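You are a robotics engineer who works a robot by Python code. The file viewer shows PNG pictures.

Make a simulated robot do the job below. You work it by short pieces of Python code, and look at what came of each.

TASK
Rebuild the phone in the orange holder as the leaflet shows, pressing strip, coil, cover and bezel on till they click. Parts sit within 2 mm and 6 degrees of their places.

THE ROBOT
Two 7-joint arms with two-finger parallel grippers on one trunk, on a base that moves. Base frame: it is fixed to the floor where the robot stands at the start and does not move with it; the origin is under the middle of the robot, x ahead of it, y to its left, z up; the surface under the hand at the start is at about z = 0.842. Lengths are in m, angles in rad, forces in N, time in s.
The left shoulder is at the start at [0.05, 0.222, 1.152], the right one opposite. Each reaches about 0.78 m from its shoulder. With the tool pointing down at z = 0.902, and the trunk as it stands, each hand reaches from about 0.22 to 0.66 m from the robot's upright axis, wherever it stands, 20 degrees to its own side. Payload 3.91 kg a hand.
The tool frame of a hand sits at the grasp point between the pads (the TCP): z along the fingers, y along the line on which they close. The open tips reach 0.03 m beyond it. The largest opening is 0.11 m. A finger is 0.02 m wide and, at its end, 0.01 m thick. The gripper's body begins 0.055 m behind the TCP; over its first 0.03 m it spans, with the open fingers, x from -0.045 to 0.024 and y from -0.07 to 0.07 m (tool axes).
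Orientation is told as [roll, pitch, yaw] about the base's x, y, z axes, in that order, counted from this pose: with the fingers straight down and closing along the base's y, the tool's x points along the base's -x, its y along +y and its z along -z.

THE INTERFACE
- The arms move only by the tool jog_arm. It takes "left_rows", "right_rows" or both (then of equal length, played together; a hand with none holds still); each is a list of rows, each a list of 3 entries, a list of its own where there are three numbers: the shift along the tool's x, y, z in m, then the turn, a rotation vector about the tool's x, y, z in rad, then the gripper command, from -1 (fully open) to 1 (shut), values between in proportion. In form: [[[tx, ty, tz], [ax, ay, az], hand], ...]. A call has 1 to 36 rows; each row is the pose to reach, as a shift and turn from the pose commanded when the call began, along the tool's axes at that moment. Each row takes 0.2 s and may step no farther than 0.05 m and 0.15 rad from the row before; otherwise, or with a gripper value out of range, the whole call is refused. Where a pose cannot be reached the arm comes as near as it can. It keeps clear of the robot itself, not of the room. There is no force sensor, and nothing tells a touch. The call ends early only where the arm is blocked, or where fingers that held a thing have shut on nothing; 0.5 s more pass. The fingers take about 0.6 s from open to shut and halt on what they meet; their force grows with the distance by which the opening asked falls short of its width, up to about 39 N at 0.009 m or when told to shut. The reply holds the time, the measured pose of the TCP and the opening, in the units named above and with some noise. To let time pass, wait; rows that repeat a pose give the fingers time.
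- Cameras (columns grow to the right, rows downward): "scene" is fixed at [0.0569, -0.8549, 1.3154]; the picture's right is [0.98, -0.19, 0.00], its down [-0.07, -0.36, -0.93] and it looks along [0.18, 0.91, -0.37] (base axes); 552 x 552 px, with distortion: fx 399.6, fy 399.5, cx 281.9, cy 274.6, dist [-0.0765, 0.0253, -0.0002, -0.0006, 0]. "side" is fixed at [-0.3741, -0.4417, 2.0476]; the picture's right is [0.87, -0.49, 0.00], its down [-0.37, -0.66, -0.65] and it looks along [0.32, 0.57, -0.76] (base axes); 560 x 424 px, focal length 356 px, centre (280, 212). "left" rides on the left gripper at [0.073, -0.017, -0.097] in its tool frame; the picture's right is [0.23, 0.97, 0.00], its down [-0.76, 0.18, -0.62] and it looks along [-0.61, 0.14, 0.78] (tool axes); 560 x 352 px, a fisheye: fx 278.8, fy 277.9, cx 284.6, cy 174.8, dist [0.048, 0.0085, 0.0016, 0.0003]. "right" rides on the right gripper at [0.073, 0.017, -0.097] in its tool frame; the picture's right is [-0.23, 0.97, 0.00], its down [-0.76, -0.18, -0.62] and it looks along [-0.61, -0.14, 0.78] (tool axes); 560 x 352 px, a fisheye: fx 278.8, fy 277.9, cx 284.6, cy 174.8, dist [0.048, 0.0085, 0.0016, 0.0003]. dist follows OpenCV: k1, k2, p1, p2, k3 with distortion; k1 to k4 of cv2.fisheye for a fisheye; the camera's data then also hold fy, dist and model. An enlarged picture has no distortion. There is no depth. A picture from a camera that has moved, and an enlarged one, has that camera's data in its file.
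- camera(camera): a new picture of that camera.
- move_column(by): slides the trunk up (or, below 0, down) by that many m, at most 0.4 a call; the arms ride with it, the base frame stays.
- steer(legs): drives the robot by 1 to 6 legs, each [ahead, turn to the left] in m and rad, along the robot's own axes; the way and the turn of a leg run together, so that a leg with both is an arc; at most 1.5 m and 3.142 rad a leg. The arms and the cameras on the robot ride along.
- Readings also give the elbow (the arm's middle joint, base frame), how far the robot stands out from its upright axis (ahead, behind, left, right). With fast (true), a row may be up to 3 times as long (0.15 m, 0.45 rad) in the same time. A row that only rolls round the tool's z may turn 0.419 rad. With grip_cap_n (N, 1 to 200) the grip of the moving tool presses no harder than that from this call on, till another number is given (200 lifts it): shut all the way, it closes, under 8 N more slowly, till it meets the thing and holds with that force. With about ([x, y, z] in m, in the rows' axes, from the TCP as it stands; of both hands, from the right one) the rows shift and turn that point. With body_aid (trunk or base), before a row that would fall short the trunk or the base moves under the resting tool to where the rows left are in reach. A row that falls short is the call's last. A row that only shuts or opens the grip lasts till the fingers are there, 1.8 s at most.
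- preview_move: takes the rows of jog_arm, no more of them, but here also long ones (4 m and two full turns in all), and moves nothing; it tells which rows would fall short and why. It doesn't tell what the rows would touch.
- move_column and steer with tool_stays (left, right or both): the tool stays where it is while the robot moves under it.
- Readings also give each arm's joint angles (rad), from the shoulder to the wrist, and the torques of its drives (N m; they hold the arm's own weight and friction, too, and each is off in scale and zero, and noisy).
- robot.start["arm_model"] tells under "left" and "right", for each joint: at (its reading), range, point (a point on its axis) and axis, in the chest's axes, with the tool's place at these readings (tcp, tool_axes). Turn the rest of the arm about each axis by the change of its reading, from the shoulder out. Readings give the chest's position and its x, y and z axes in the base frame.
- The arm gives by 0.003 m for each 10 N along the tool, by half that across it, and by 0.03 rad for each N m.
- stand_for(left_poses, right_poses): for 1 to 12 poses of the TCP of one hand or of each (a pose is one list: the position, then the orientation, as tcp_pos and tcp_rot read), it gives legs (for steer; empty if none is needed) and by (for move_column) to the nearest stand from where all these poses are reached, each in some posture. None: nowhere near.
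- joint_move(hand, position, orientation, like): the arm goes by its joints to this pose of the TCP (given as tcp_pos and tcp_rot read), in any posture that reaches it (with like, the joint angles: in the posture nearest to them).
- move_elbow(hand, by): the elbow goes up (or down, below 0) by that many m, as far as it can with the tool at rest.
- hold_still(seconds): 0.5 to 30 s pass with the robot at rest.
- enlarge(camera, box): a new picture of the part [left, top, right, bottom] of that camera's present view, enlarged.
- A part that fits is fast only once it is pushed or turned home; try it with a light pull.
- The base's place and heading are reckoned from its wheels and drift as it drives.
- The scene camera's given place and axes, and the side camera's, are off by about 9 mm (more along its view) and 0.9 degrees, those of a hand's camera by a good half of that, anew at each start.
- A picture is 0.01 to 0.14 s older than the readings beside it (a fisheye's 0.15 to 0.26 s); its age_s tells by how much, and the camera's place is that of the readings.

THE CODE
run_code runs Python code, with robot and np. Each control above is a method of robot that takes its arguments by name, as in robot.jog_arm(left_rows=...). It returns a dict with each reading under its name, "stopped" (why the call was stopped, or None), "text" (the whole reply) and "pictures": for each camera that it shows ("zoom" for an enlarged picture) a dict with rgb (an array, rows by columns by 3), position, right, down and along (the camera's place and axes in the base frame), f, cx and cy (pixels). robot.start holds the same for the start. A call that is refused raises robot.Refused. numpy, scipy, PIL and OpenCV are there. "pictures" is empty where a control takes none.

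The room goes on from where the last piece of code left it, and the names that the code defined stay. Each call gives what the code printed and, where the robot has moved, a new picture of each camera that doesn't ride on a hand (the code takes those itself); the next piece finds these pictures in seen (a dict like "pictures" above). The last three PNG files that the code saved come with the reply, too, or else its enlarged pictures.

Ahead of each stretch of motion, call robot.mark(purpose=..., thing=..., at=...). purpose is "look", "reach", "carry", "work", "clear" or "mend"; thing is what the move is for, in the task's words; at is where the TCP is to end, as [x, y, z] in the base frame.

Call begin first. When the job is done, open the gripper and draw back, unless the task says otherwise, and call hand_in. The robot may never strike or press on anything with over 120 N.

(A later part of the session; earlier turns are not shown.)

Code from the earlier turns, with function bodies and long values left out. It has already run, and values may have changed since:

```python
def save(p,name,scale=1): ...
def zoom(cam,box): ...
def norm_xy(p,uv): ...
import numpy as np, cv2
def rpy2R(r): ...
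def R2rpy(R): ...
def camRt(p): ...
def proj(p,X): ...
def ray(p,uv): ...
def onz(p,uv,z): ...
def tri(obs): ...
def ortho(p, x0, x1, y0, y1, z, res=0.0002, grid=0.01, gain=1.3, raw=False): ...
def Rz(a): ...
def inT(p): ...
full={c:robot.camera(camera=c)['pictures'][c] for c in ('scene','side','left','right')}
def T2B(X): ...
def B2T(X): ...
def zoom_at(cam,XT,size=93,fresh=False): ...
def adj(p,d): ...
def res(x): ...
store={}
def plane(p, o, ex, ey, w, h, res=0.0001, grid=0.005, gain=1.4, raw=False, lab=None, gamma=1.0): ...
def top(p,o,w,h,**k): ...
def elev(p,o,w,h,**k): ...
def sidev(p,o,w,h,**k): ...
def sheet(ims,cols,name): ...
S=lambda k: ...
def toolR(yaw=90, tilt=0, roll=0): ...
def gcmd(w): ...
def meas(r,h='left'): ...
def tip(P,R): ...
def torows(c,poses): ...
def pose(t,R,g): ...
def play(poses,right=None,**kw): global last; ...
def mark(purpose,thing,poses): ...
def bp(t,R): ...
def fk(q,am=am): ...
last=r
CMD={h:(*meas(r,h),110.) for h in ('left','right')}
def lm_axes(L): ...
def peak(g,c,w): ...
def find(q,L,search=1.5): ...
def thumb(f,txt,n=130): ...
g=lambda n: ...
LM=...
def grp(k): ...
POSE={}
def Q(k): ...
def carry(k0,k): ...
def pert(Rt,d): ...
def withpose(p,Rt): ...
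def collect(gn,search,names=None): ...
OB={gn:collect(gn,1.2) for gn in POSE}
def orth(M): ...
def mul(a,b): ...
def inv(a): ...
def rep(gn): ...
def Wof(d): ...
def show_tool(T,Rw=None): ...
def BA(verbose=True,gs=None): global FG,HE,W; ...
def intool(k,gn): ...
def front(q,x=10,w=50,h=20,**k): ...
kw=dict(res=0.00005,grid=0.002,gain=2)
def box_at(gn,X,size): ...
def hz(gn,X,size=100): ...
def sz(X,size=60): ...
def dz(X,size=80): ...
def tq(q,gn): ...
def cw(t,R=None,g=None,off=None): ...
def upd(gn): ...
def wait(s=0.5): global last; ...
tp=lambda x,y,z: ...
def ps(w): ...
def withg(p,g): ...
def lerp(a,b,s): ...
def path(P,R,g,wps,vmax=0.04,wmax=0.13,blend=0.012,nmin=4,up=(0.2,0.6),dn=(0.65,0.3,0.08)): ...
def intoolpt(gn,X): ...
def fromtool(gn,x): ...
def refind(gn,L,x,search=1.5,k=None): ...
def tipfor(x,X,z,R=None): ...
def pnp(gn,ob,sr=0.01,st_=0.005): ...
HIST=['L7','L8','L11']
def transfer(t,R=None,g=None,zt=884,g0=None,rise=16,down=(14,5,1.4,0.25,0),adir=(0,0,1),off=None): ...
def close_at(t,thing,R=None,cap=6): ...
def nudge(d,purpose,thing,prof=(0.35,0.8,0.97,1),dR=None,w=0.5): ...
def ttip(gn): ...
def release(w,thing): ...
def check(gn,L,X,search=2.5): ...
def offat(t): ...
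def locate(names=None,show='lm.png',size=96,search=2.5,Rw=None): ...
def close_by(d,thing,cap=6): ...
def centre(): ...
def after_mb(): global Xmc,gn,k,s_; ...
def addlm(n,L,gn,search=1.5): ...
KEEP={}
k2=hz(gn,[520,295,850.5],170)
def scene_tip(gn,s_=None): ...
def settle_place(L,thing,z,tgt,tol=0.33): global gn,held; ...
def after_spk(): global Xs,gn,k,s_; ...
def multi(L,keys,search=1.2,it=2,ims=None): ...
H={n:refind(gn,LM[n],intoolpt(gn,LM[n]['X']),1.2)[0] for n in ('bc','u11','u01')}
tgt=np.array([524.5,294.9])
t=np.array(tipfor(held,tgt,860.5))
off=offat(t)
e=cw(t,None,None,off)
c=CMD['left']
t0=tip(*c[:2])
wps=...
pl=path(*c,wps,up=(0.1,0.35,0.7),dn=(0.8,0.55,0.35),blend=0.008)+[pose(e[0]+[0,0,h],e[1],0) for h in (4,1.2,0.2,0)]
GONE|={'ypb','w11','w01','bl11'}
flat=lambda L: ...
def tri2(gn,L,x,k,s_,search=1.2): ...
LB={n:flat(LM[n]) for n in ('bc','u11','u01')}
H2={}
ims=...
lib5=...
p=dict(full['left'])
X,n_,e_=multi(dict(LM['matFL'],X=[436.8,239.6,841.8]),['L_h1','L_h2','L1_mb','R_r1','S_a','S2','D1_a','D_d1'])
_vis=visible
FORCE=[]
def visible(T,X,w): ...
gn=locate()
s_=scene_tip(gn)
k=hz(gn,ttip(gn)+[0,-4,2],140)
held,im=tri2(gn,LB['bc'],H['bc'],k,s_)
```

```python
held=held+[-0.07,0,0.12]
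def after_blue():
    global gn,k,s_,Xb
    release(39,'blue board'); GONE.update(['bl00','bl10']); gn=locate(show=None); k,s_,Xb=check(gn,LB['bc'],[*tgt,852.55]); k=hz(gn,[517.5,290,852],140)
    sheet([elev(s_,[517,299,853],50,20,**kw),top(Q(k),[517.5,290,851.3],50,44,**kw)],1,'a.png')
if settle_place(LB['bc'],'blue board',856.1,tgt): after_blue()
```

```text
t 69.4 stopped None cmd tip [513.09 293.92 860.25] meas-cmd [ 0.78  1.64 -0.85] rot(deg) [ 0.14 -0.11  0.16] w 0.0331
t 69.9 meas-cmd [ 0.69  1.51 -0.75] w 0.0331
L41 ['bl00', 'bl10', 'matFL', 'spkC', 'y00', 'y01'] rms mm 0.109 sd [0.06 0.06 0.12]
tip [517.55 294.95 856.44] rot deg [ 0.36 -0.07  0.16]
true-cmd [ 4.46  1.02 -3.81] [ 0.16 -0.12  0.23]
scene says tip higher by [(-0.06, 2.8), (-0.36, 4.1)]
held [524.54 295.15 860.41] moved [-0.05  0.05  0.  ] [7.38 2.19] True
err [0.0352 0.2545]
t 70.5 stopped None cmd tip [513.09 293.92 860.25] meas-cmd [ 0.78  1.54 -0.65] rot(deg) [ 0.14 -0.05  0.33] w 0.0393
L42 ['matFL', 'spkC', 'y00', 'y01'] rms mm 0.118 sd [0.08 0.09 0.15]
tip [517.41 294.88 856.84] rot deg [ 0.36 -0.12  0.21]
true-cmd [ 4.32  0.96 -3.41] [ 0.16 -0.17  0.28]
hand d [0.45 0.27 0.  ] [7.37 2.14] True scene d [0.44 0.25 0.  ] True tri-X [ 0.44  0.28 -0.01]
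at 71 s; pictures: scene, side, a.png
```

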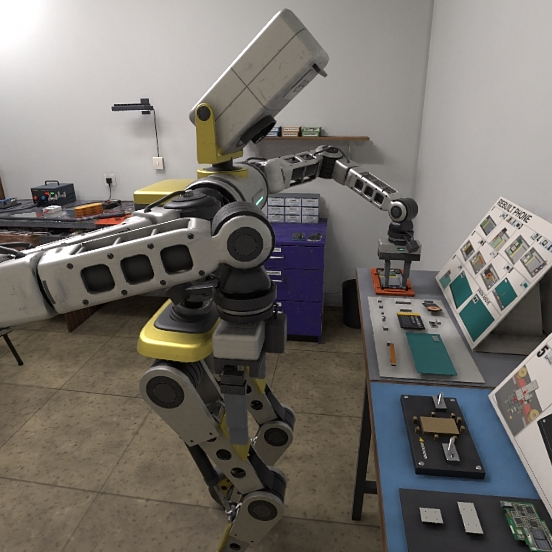

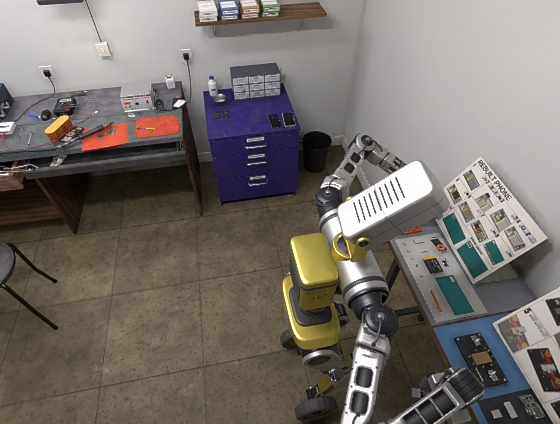

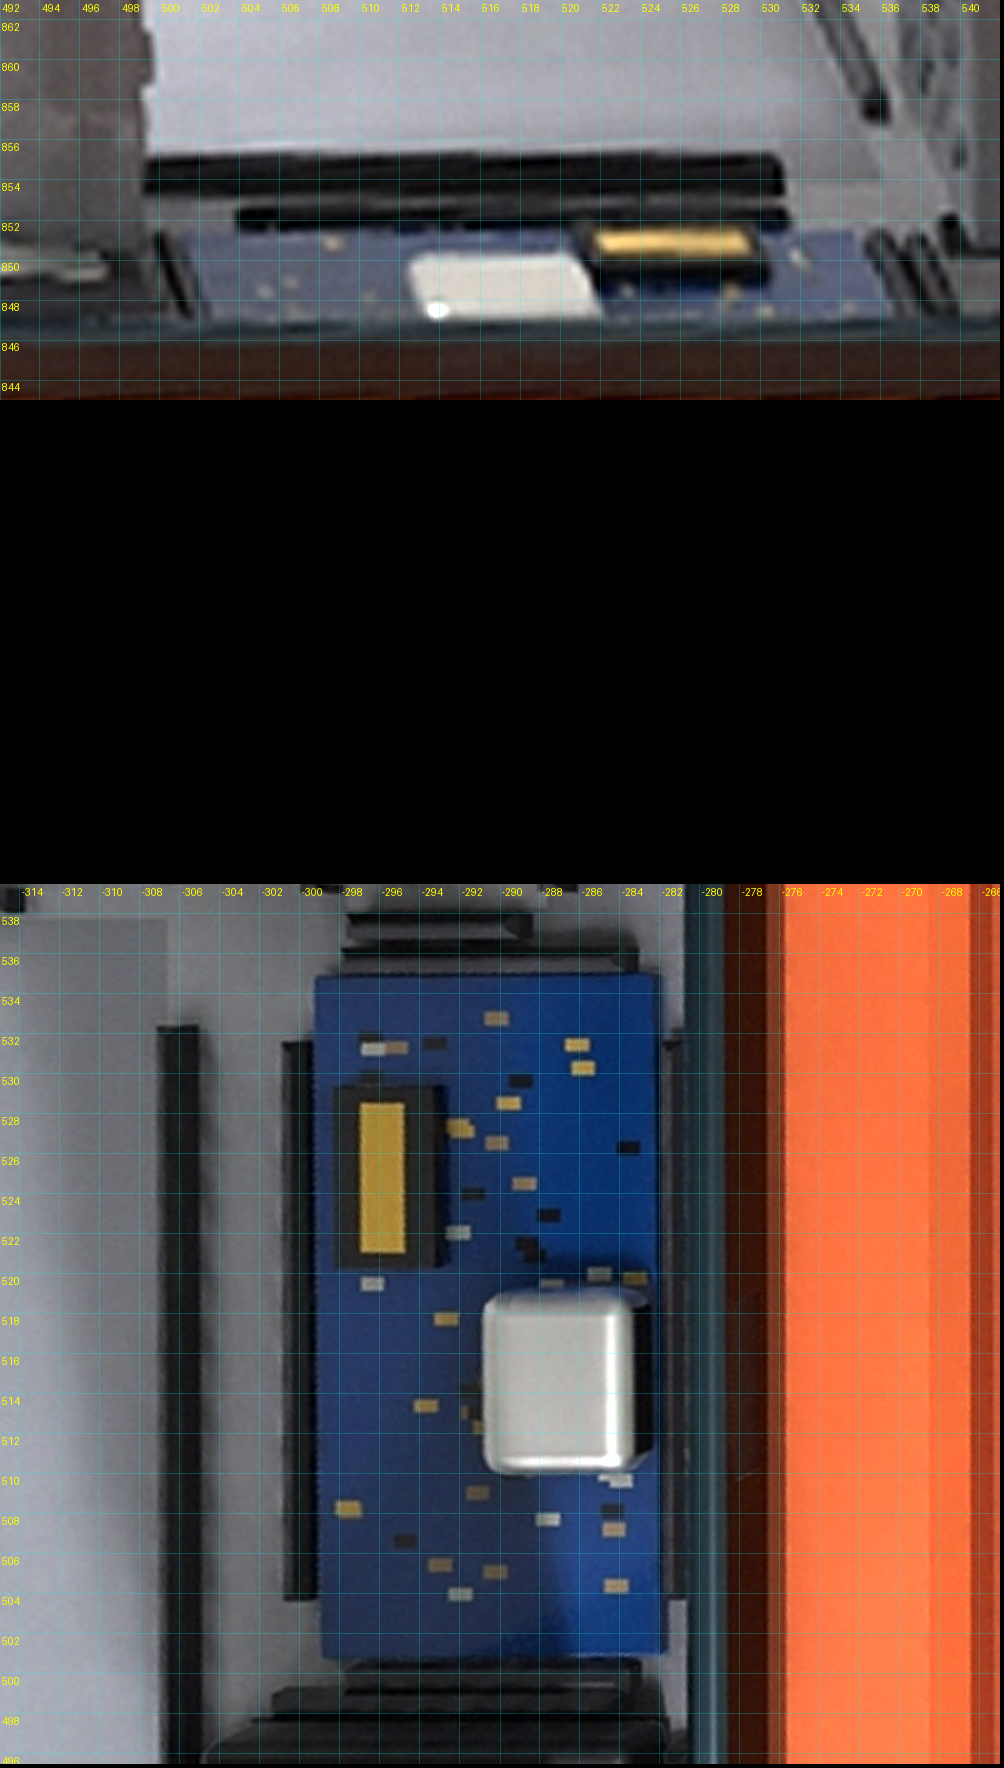

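```python
LM['bcP']=dict(LB['bc'],s=(7.37,2.14),X=np.array([524.95,295.17,852.55])); FORCE[:]=[]
LM['bcP'].pop('rot')
pl=transfer([466.5,100.65,850.9],g=19); mark('reach','vibration motor',pl); play(pl); wait(0.5)
gn=locate(); HIST.append(gn); k=hz(gn,[466.5,100,852],110); s_=scene_tip(gn)
sheet([elev(s_,[466.5,100.65,852],50,20,**kw),top(Q(k),[466.5,100.6,852.5],50,24,**kw)],1,'a.png')
```

```text
t 73.2 stopped None cmd tip [462.38 100.15 854.38] meas-cmd [-1.17 -0.05  0.92] rot(deg) [-0.14 -0.05 -0.07] w 0.0184
t 73.7 meas-cmd [-1.2   0.05  1.12] w 0.0184
L43 ['b01', 'b11', 'cc', 'z0', 'z1'] rms mm 0.04 sd [0.07 0.09 0.12]
tip [466.15  99.48 851.52] rot deg [ 0.04 -0.07 -0.14]
true-cmd [ 3.77 -0.67 -2.86] [-0.16 -0.12 -0.07]
scene says tip higher by [(0.25, 5.0), (0.25, 5.9)]
at 74 s; pictures: scene, side, lm.png, a.png
```

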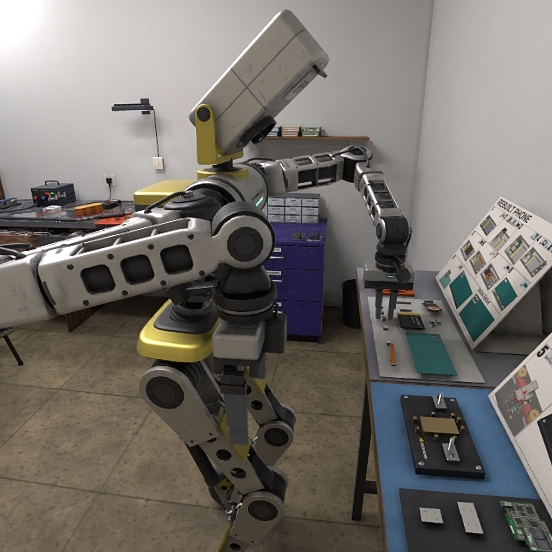

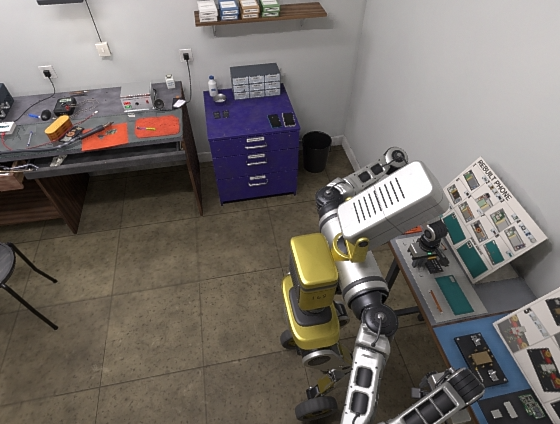

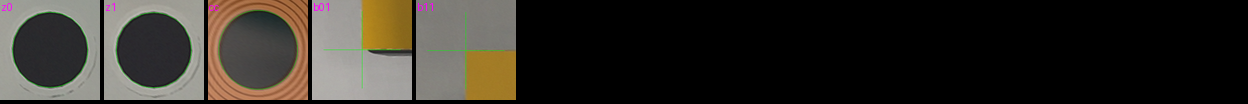

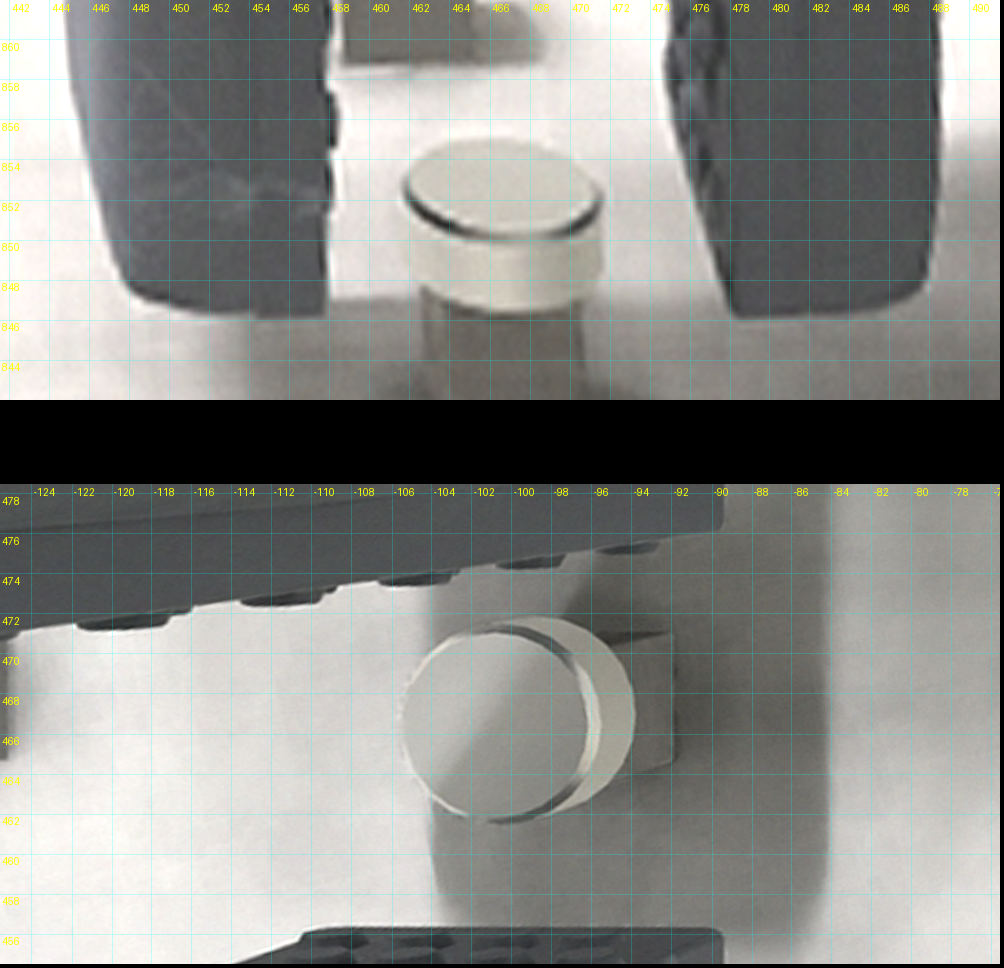

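```python
close_by([0.25,0,-0.8],'vibration motor')
gn=locate(show=None); HIST.append(gn); k=hz(gn,[466.5,100,852],96); s_=scene_tip(gn)
held=intoolpt(gn,[466.5,100.6,852.5]); held[1]=0; print(held)
def heldview(gn,k,x,w=24,h=24,**kk): return plane(tq(Q(k),gn),np.array(x)/1000,[1,0,0],[0,-1,0],w/1000,h/1000,lab=(0,0),**dict(kw,**kk))
im0=heldview(gn,k,held)
assert 0.007<last['left_grip_width']<0.0105 and held[2]<29.1
tgt=np.array([543.47,292.9])
t=tipfor(held,tgt,861)
pl=transfer(t,down=(10,4,1.2,0.2,0)); mark('carry','vibration motor',pl); play(pl); wait(0.5)
gn=locate(); HIST.append(gn); s_=scene_tip(gn); k=hz(gn,fromtool(gn,held),96); print(fromtool(gn,held))
sheet([im0,heldview(gn,k,held),top(Q(k),[543,289,850.5],24,24,**kw),top(Q(k2),[543,293,850.5],24,24,**kw),elev(s_,fromtool(gn,held),24,24,**kw),top(Q('L_bot'),[543,293,850.5],24,24,**kw)],3,'a.png')
```

```text
t 74.8 stopped None cmd tip [462.63 100.15 853.58] meas-cmd [0.47 0.26 0.32] rot(deg) [-0.14 -0.05 -0.07] w 0.0086
L44 ['b01', 'b11', 'cc', 'z0', 'z1'] rms mm 0.057 sd [0.08 0.09 0.12]
tip [466.52 100.59 850.48] rot deg [ 0.05 -0.04 -0.12]
true-cmd [ 3.89  0.44 -3.1 ] [-0.15 -0.09 -0.05]
scene says tip higher by [(0.2, 1.5), (-0.04, 3.2)]
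[-0.0121  0.     27.9846]
t 77.7 stopped None cmd tip [539.08 291.96 864.88] meas-cmd [ 0.11 -0.27  0.72] rot(deg) [-0.14 -0.05 -0.07] w 0.0085
t 78.2 meas-cmd [-0.08 -0.34  0.82] w 0.0085
L45 ['matFL', 'spkC', 'spkP'] rms mm 0.014 sd [0.11 0.15 0.22]
tip [543.22 291.87 861.37] rot deg [ 0.09 -0.06 -0.16]
true-cmd [ 4.13 -0.09 -3.51] [-0.11 -0.11 -0.09]
scene says tip higher by [(-0.23, 9.6), (-0.18, 1.8)]
[543.2138 291.8749 863.3867]
at 78 s; pictures: scene, side, lm.png, a.png
```

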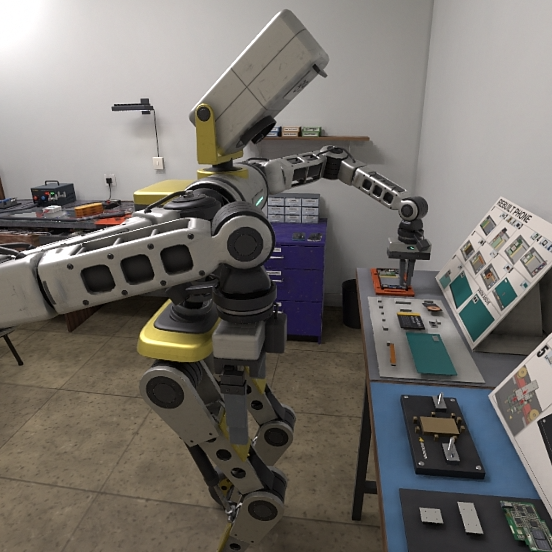

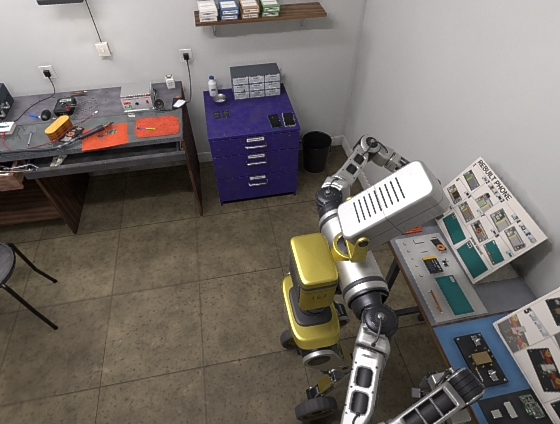

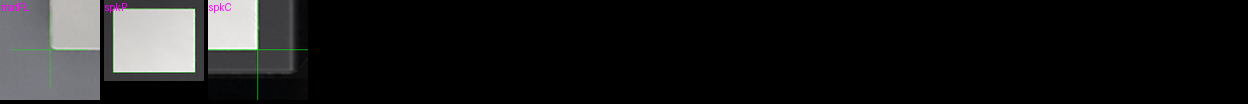

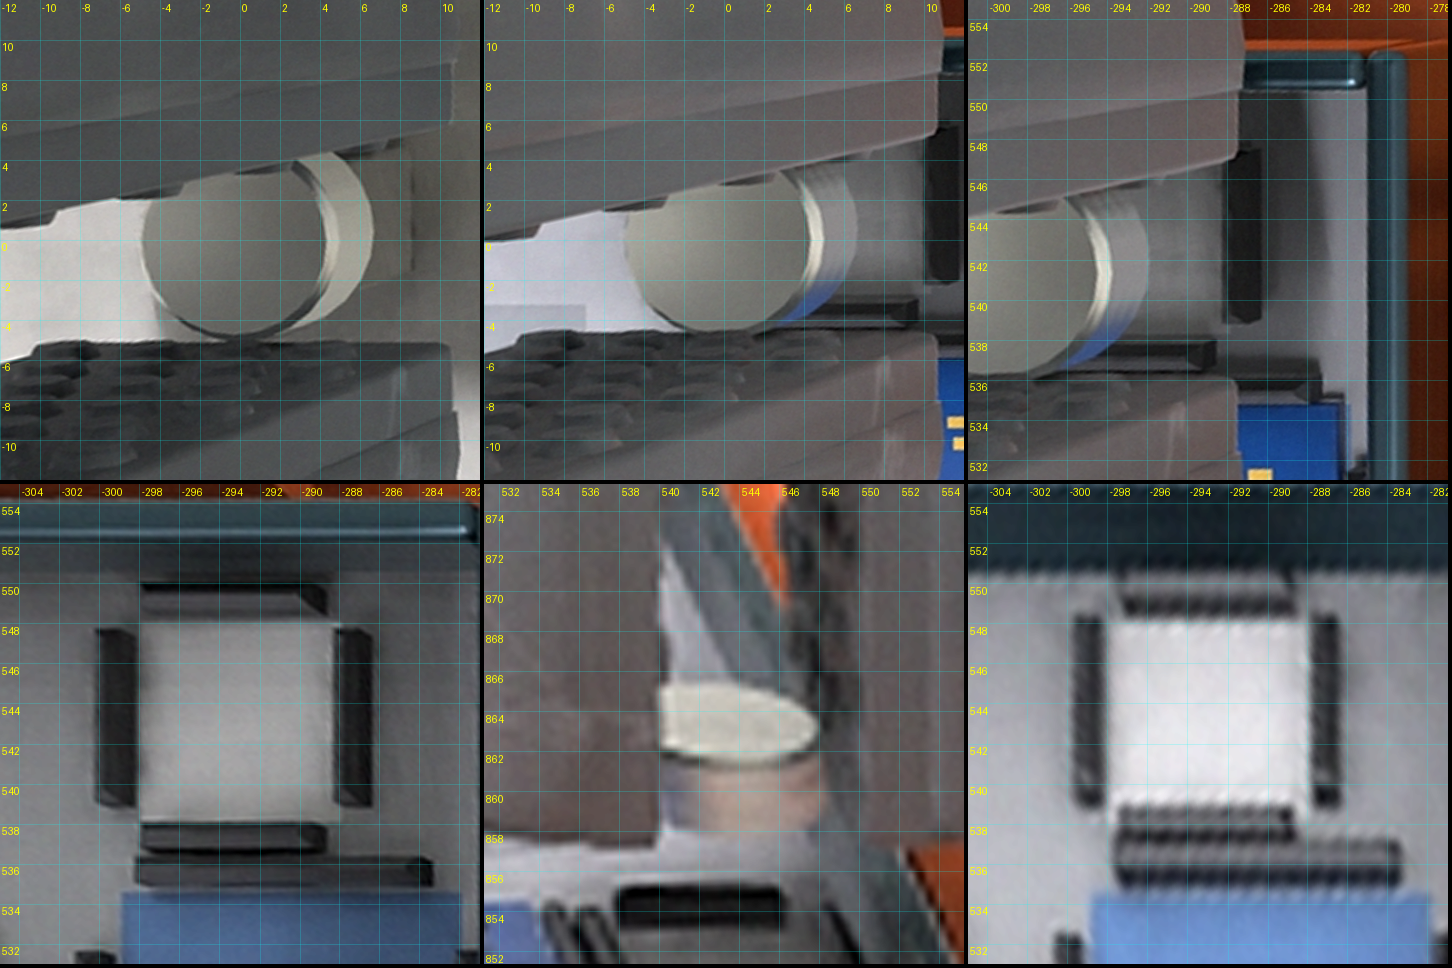

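```python
tgt=np.array([543.12,292.85])
addlm('rib',dict(k='cor',s=(1,1),X=[538.85,286.35,850.5],len=4,ch=(.6,.6,.6),sg=-1),gn,0.5); FORCE[:]=['rib']
nudge(np.r_[tgt-fromtool(gn,held)[:2]-[0,0.2],856.6-ttip(gn)[2]],'carry','vibration motor')
gn=locate(); HIST.append(gn); s_=scene_tip(gn); e=fromtool(gn,held)[:2]-tgt; print('err',e)
def after_vib():
    global gn,k,s_
    release(15,'vibration motor'); gn=locate(show=None); k=hz(gn,[543,293,853],96); s_=sz([543,293,855],50)
    sheet([top(Q(k),[543,293,853.85],24,24,**kw),elev(s_,[543,292.9,854],24,24,**kw)],2,'a.png')
if np.abs(e).max()<0.35: after_vib()
```

```text
rib [538.71 286.33 850.5 ] [] True 1.2
t 79.2 stopped None cmd tip [538.99 292.73 860.11] meas-cmd [-0.42  0.22  0.19] rot(deg) [-0.14 -0.05 -0.07] w 0.0085
t 79.7 meas-cmd [-0.33  0.25  0.29] w 0.0085
L46 ['matFL', 'rib', 'spkC', 'spkP'] rms mm 0.192 sd [0.12 0.16 0.24]
tip [543.08 292.59 857.11] rot deg [ 0.07 -0.14 -0.22]
true-cmd [ 4.09 -0.14 -2.99] [-0.13 -0.19 -0.15]
scene says tip higher by [(-0.47, 2.7), (-0.29, 2.6)]
err [-0.0468 -0.2536]
t 80.3 stopped None cmd tip [538.99 292.73 860.11] meas-cmd [-0.3   0.15  0.29] rot(deg) [-0.14 -0.05 -0.07] w 0.0147
L47 ['matFL', 'spkC', 'spkP'] rms mm 0.019 sd [0.12 0.15 0.22]
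tip [542.97 292.81 857.01] rot deg [ 0.04 -0.14 -0.11]
true-cmd [ 3.98  0.07 -3.1 ] [-0.16 -0.19 -0.04]
at 80 s; pictures: scene, side, lm.png, a.png
```

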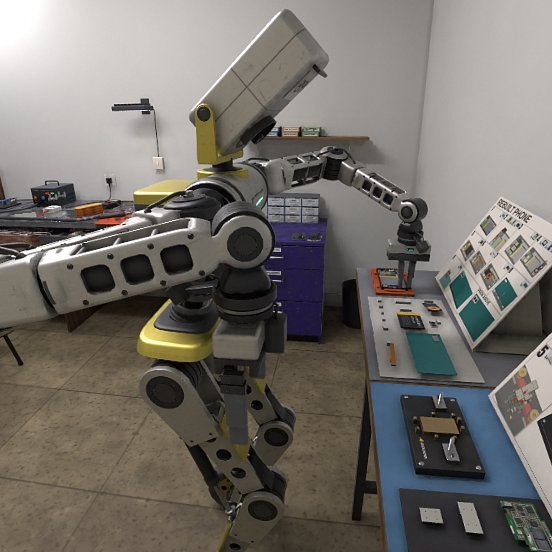

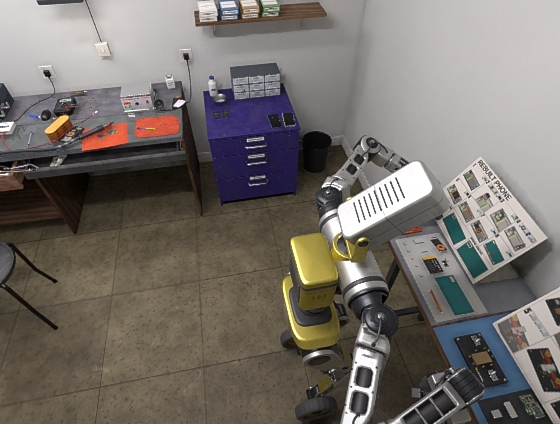

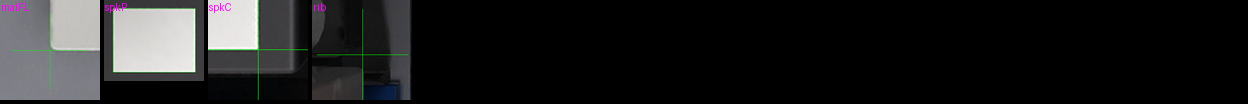

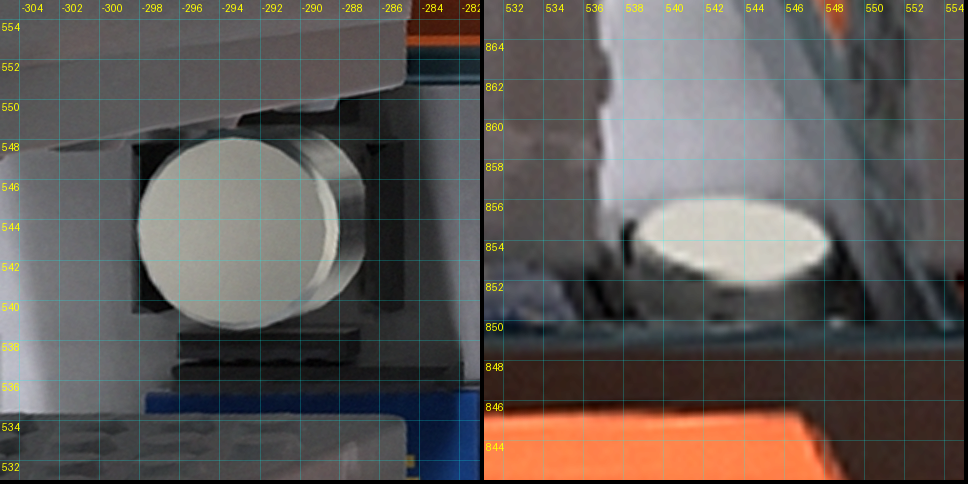

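```python
FORCE[:]=[]; GONE.add('rib')
pl=transfer([528.57,90.8,851.2],g=65,g0=30); mark('reach','battery',pl); play(pl); wait(0.5)
gn=locate(); HIST.append(gn); s_=scene_tip(gn); ka=hz(gn,[528.5,122,853],150); kb=hz(gn,[528.5,60,853],180)
sheet([top(Q(ka),[528.5,122,853.2],24,64,res=0.00007,grid=0.002,gain=2),top(Q(kb),[528.5,58,853.2],24,64,res=0.00007,grid=0.002,gain=2.5),top(Q('L1_bat'),[528.5,58,853.2],24,64,res=0.00007,grid=0.002,gain=2),top(Q('L1_bat'),[528.5,122,853.2],24,64,res=0.00007,grid=0.002,gain=2)],4,'a.png')
s2=sz([514,350,853],60); save(s2,'b.png',2)
```

```text
t 83.3 stopped None cmd tip [524.48  90.53 854.53] meas-cmd [ 1.21 -0.92  0.27] rot(deg) [-0.14 -0.11  0.05] w 0.0657
t 83.8 meas-cmd [ 1.12 -0.83  0.37] w 0.0657
L48 ['b01', 'b11', 'v01', 'z0'] rms mm 0.085 sd [0.06 0.05 0.07]
tip [529.15  90.72 851.19] rot deg [0.15 0.   0.01]
true-cmd [ 4.68  0.19 -3.34] [-0.05 -0.05  0.08]
scene says tip higher by [(-0.08, 2.1), (0.13, 2.7)]
at 84 s; pictures: scene, side, lm.png, a.png, b.png
```

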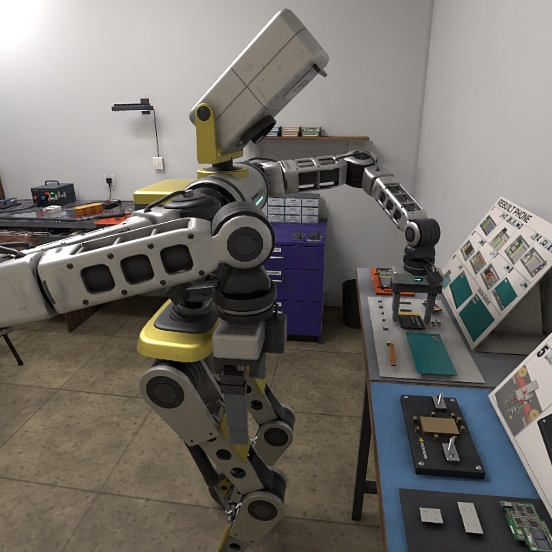

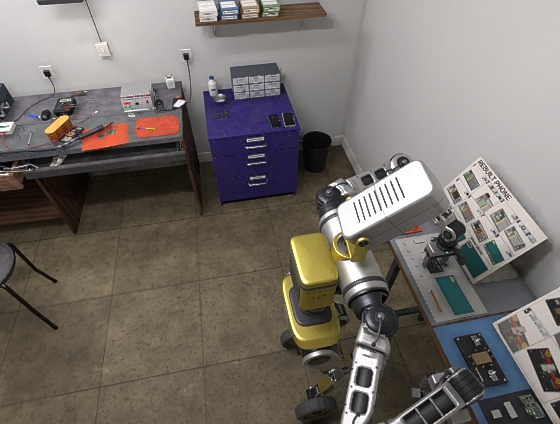

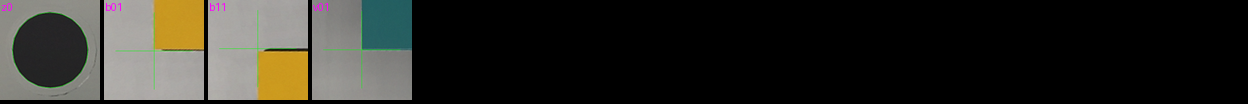

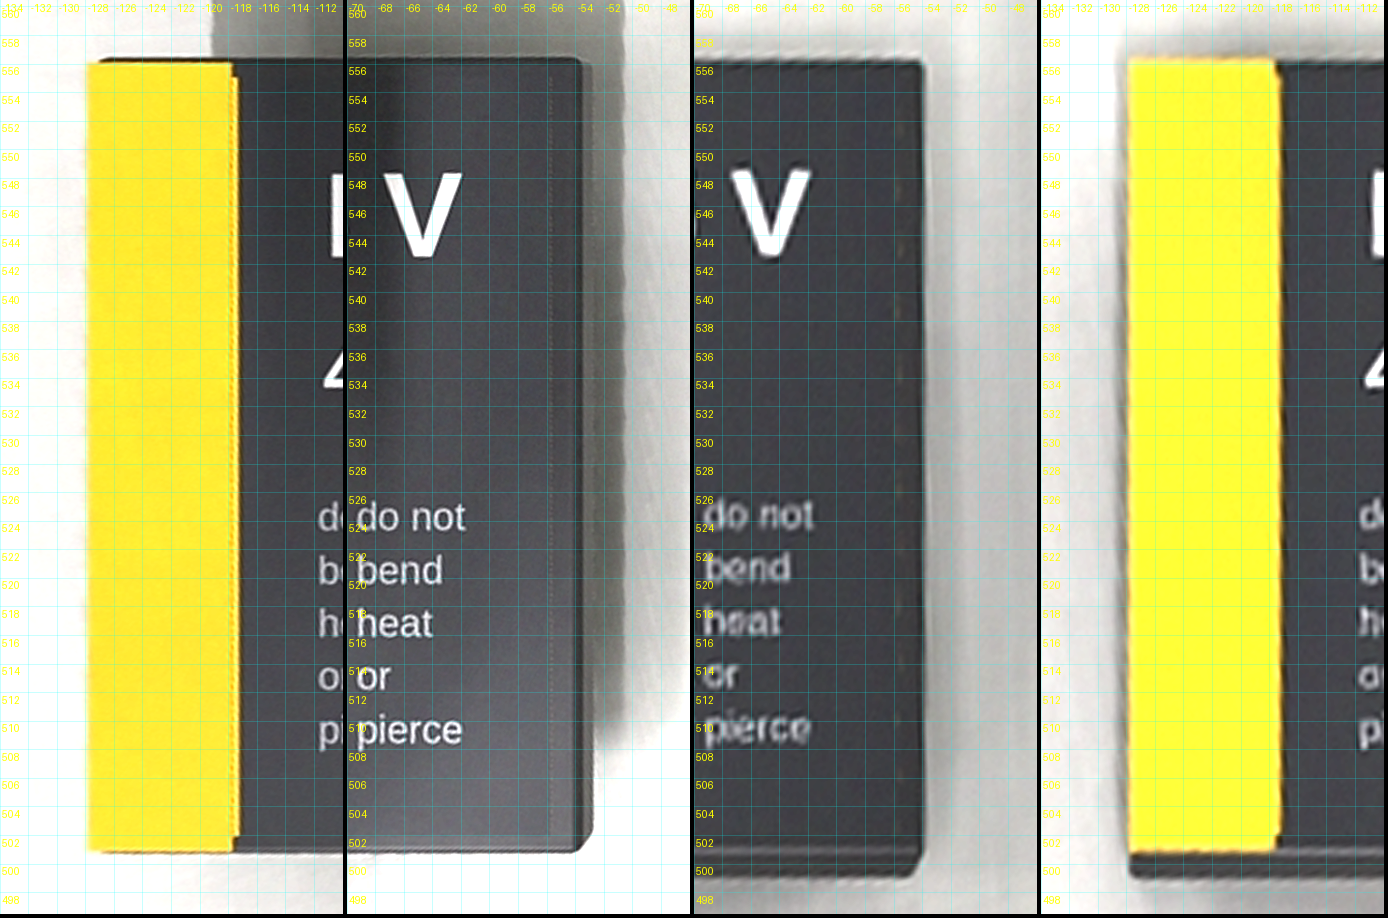

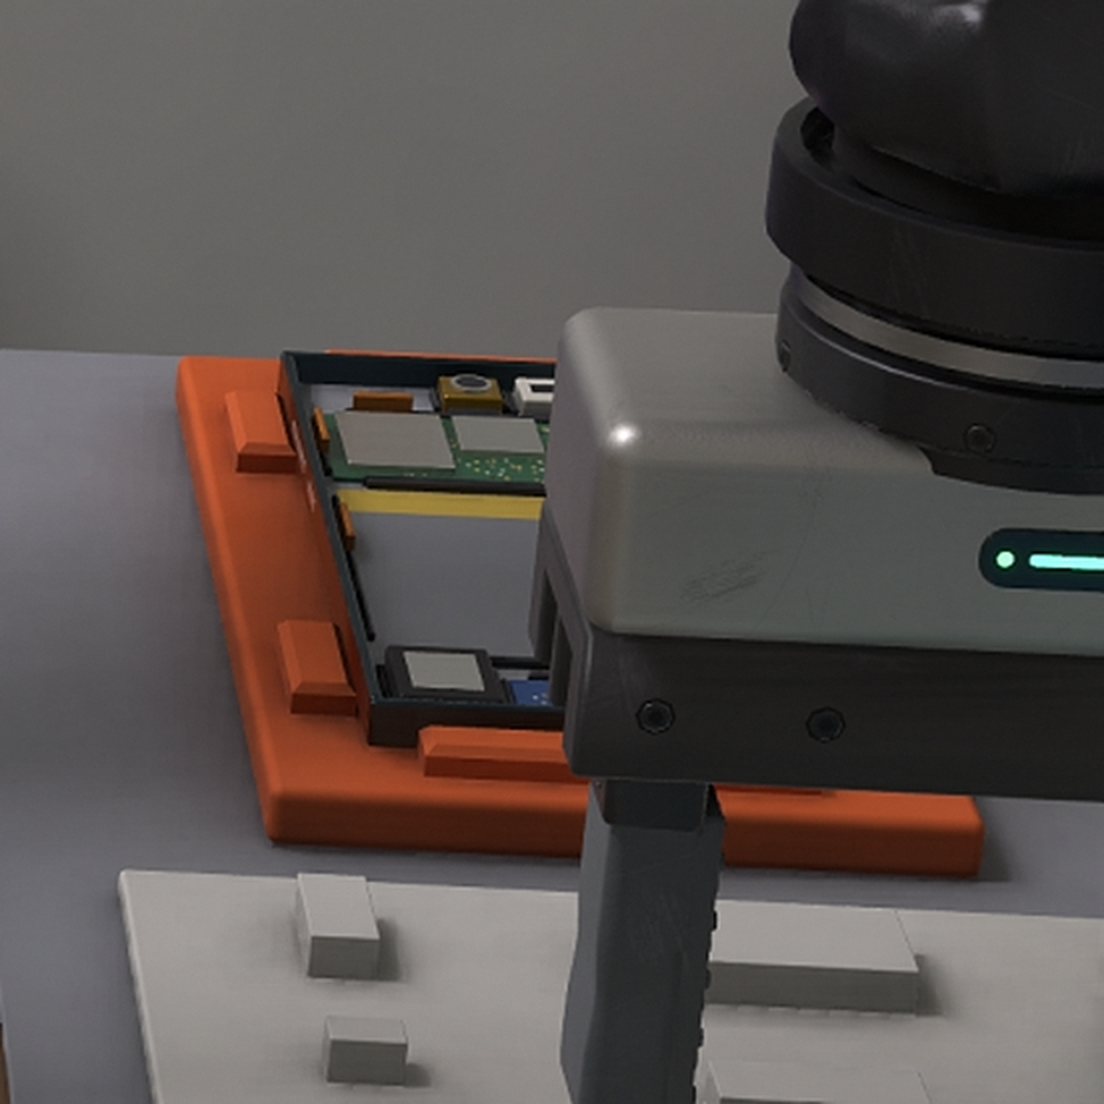

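```python
KEEP['win2']=hz(gn,[571,28,850],110); KEEP['bez2']=hz(gn,[584,85,846],110)
close_by([-0.3,0,0],'battery',cap=10)
for n in ('b01','b11'): LM[n].update(ch=(1.5,0,-1.5),sg=1)
GONE|={'b01','b11'}
gn=locate(show=None); scene_tip(gn)
H={n:refind(gn,LM[n],intoolpt(gn,LM[n]['X']),1.0)[0] for n in ('b01','b11')}; print(H)
assert 0.053<last['left_grip_width']<0.0565
def centre(): return (H['b11']+H['b01'])/2+[37,0,0]
tgt=np.array([509.4,343.95])
t=tipfor(centre(),tgt,862)
pl=transfer(t,down=(10,4,1.2,0.2,0)); mark('carry','battery',pl); play(pl); wait(0.5)
GONE|={'y00','y01','y11','ys10'}
gn=locate(); HIST.append(gn); s_=scene_tip(gn); H={n:refind(gn,LM[n],H[n],0.8)[0] for n in H}
print(fromtool(gn,centre())); c_=fromtool(gn,centre()); kb=hz(gn,c_-[0,33,0],180)
sheet([elev(s_,c_-[0,37,0],70,20,res=0.00007,grid=0.002,gain=2),top(Q(kb),c_-[0,33,0],70,64,res=0.00007,grid=0.002,gain=2)],1,'a.png')
```

```text
t 85.1 stopped None cmd tip [524.18  90.53 854.53] meas-cmd [ 1.48 -0.83  0.47] rot(deg) [-0.14 -0.11  0.05] w 0.0556
L49 ['v01', 'z0', 'z1'] rms mm 0.009 sd [0.05 0.05 0.09]
tip [529.1   90.77 851.44] rot deg [0.17 0.01 0.05]
true-cmd [ 4.92  0.24 -3.09] [-0.03 -0.04  0.12]
scene says tip higher by [(-0.16, 1.3), (-0.08, 3.0)]
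held [501.39 127.84 853.25] moved [0.52 0.06 0.  ] [] True
held [556.62 127.88 853.26] moved [0.34 0.06 0.  ] [] True
{'b01': array([-37.0995,  27.6759,  28.3038]), 'b11': array([-37.0914, -27.5523,  28.2877])}
t 88.2 stopped None cmd tip [505.18 343.01 865.67] meas-cmd [0.27 1.43 0.43] rot(deg) [-0.14 -0.11  0.05] w 0.0556
t 88.7 meas-cmd [0.27 1.43 0.53] w 0.0556
L50 ['bcP', 'sh1', 'spkC', 'spkP'] rms mm 0.033 sd [0.06 0.05 0.13]
tip [509.03 344.17 862.41] rot deg [ 0.11 -0.08  0.1 ]
true-cmd [ 3.85  1.15 -3.25] [-0.09 -0.13  0.17]
scene says tip higher by [(-0.15, 3.0), (-0.28, 2.2)]
held [481.31 381.27 864.14] moved [0.02 0.05 0.  ] [] True
held [536.57 381.31 864.23] moved [0.06 0.01 0.  ] [] True
[509.0054 344.2878 864.1162]
at 89 s; pictures: scene, side, lm.png, a.png
```

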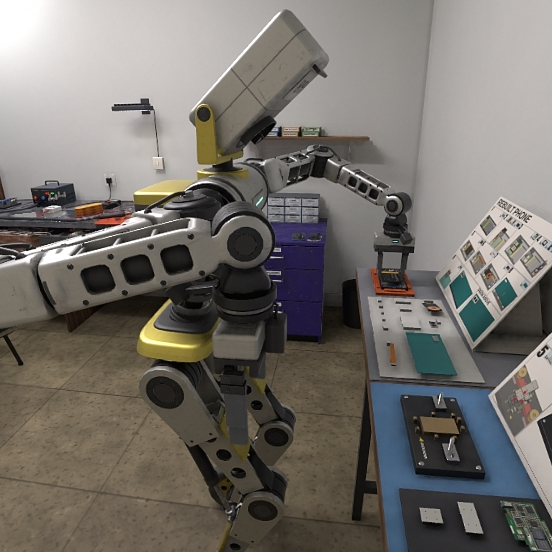

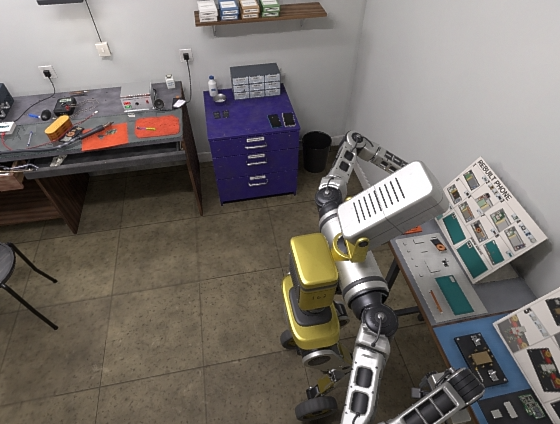

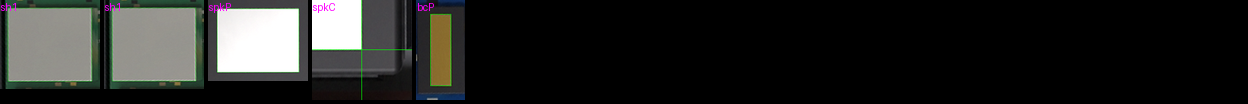

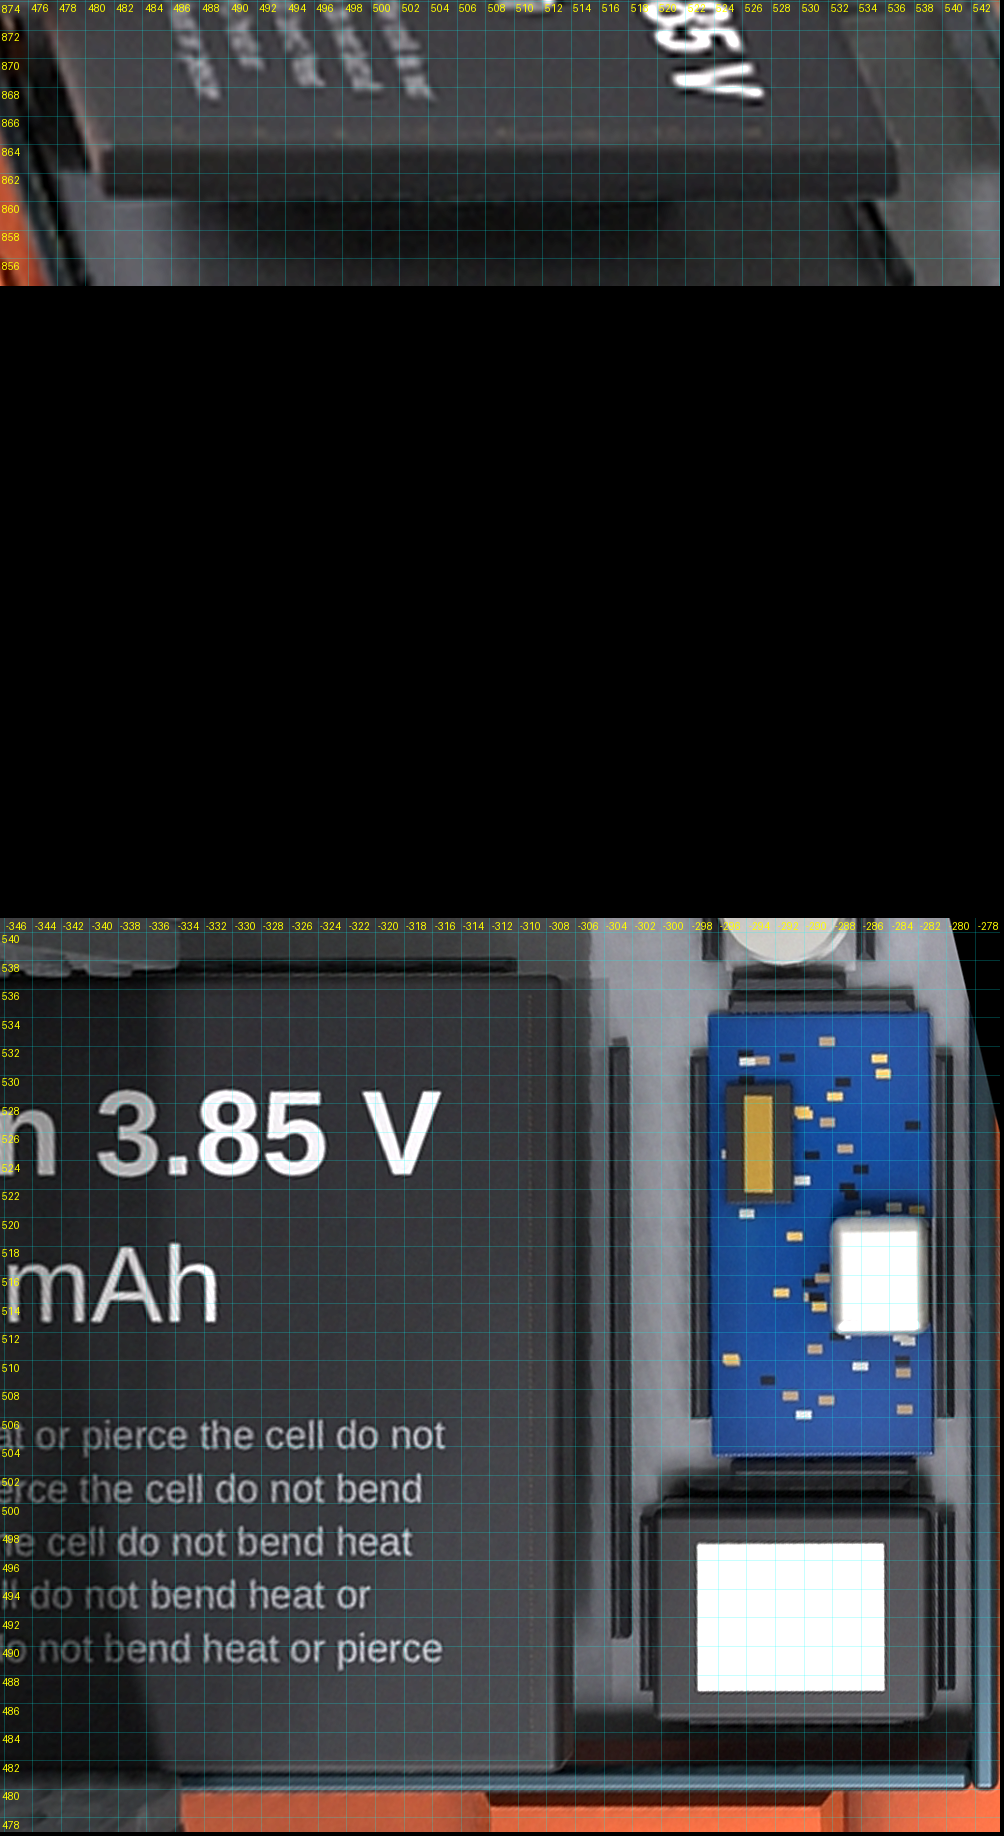

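```python
def sink(d,purpose,thing,w=0.5):
    c=CMD['left']; d=np.array(d,float)
    pl=[pose(tip(*c[:2])+d*[a,a,b],c[1],c[2]) for a,b in ((0.7,0.25),(1,0.6),(1,0.87),(1,0.98),(1,1))]
    mark(purpose,thing,pl); play(pl); wait(w)
tgt=np.array([509.45,343.95])
sink(np.r_[tgt-fromtool(gn,centre())[:2]-[0,0.1],856.6-ttip(gn)[2]],'carry','battery')
gn=locate(show=None); HIST.append(gn); scene_tip(gn); H={n:refind(gn,LM[n],H[n],0.6)[0] for n in H}; e=fromtool(gn,centre())[:2]-tgt; print('err',e)
def after_bat():
    global gn,k,s_,Xa,Xb
    release(61,'battery'); gn=locate(show=None); k,s_,Xa=check(gn,LM['b01'],[481.8,380.95,854.6],1.2); k,s_,Xb=check(gn,LM['b11'],[537,380.95,854.6],1.2); kb=hz(gn,[509,311,854],180); s_=sz([509,340,855],60)
    sheet([elev(s_,[510,307,856],80,20,res=0.00007,grid=0.002,gain=2),elev(s_,[510,381,853],80,20,res=0.00007,grid=0.002,gain=2)],1,'a.png'); top(Q(kb),[510,305,854.5],50,66,res=0.00007,grid=0.002,gain=2).save('b.png')
if np.abs(e).max()<0.35: after_bat()
```

```text
t 89.8 stopped None cmd tip [505.62 342.58 859.85] meas-cmd [ 0.42  0.07 -0.35] rot(deg) [-0.14 -0.11  0.05] w 0.0556
t 90.3 meas-cmd [ 0.52  0.1  -0.25] w 0.0556
L51 ['bcP', 'mcP', 'sh0', 'sh1', 'spkC', 'spkP'] rms mm 0.048 sd [0.05 0.04 0.09]
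tip [510.22 343.33 856.51] rot deg [0.09 0.03 0.08]
true-cmd [ 4.6   0.76 -3.35] [-0.11 -0.02  0.15]
scene says tip higher by [(-0.28, 4.3), (0.51, 1.2)]
held [482.52 380.43 858.28] moved [ 0.01 -0.01  0.  ] [] True
held [537.78 380.47 858.26] moved [-0.  0.  0.] [] True
err [ 0.7505 -0.5016]
at 90 s; pictures: scene, side, 579_zoom.png, 580_zoom.png, 581_zoom.png
```

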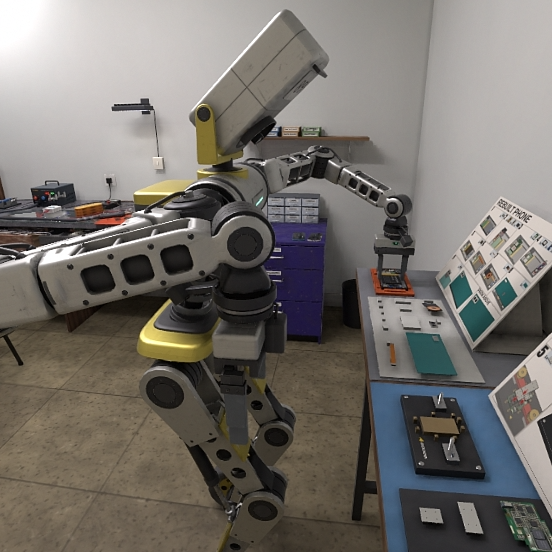

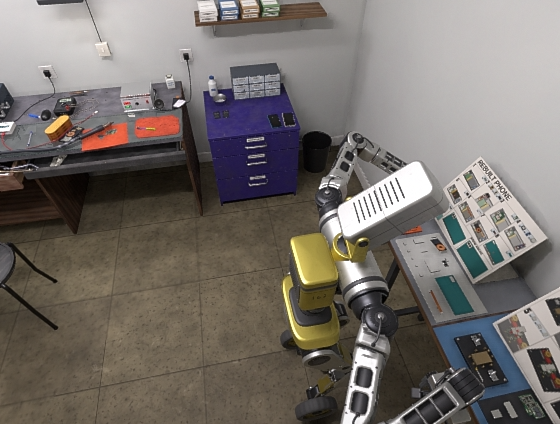

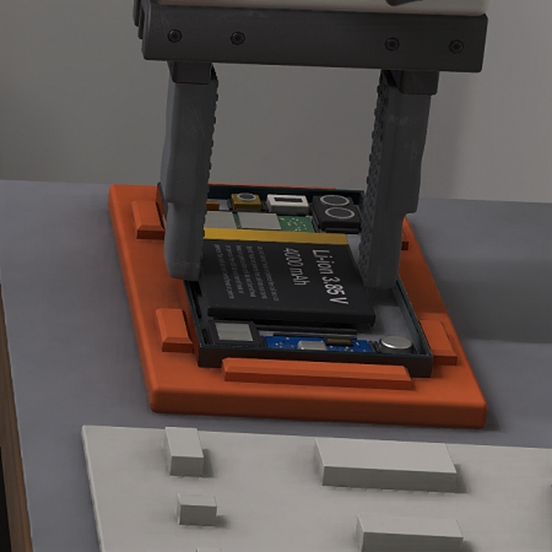

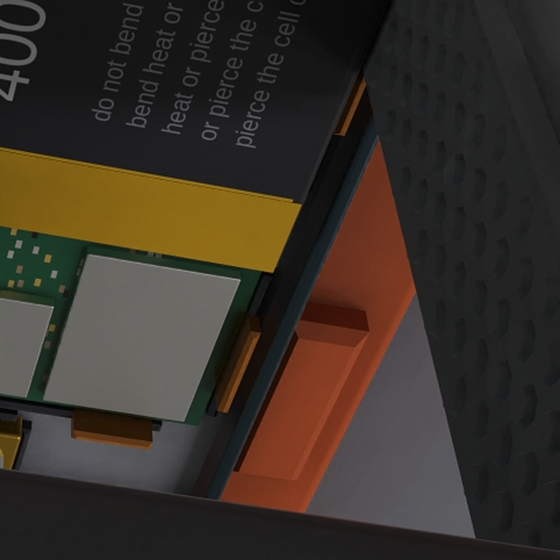

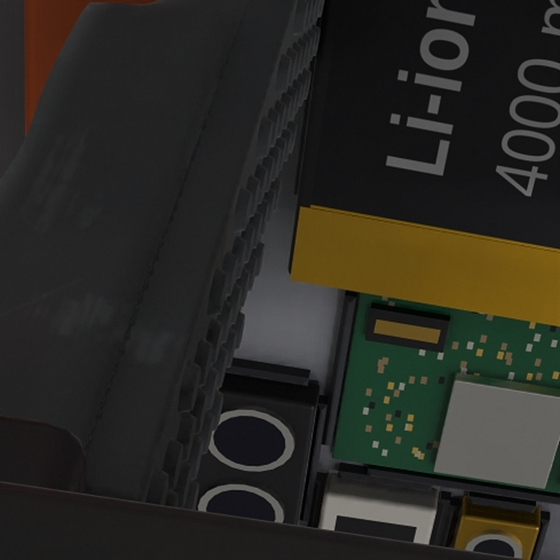

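```python
nudge([-0.35,0.22,0],'carry','battery',prof=(0.6,1))
gn=locate(show=None); HIST.append(gn); H={n:refind(gn,LM[n],H[n],0.6)[0] for n in H}; e=fromtool(gn,centre())[:2]-tgt; print('err',e)
if np.abs(e).max()<0.38: after_bat()
```

```text
t 91.1 stopped None cmd tip [505.27 342.8  859.85] meas-cmd [ 0.27 -0.22  0.65] rot(deg) [-0.14 -0.11  0.05] w 0.0556
t 91.6 meas-cmd [ 0.27 -0.22  0.65] w 0.0556
L52 ['bcP', 'mcP', 'sh0', 'sh1', 'spkC', 'spkP'] rms mm 0.052 sd [0.06 0.04 0.12]
tip [509.22 343.28 856.46] rot deg [0.14 0.05 0.08]
true-cmd [ 3.95  0.48 -3.4 ] [-0.06 -0.    0.15]
held [481.53 380.38 858.27] moved [-0.  0.  0.] [] True
held [536.78 380.42 858.24] moved [-0.    0.01  0.  ] [] True
err [-0.244  -0.5528]
at 92 s; pictures: scene, side, 589_zoom.png, 590_zoom.png, 591_zoom.png
```

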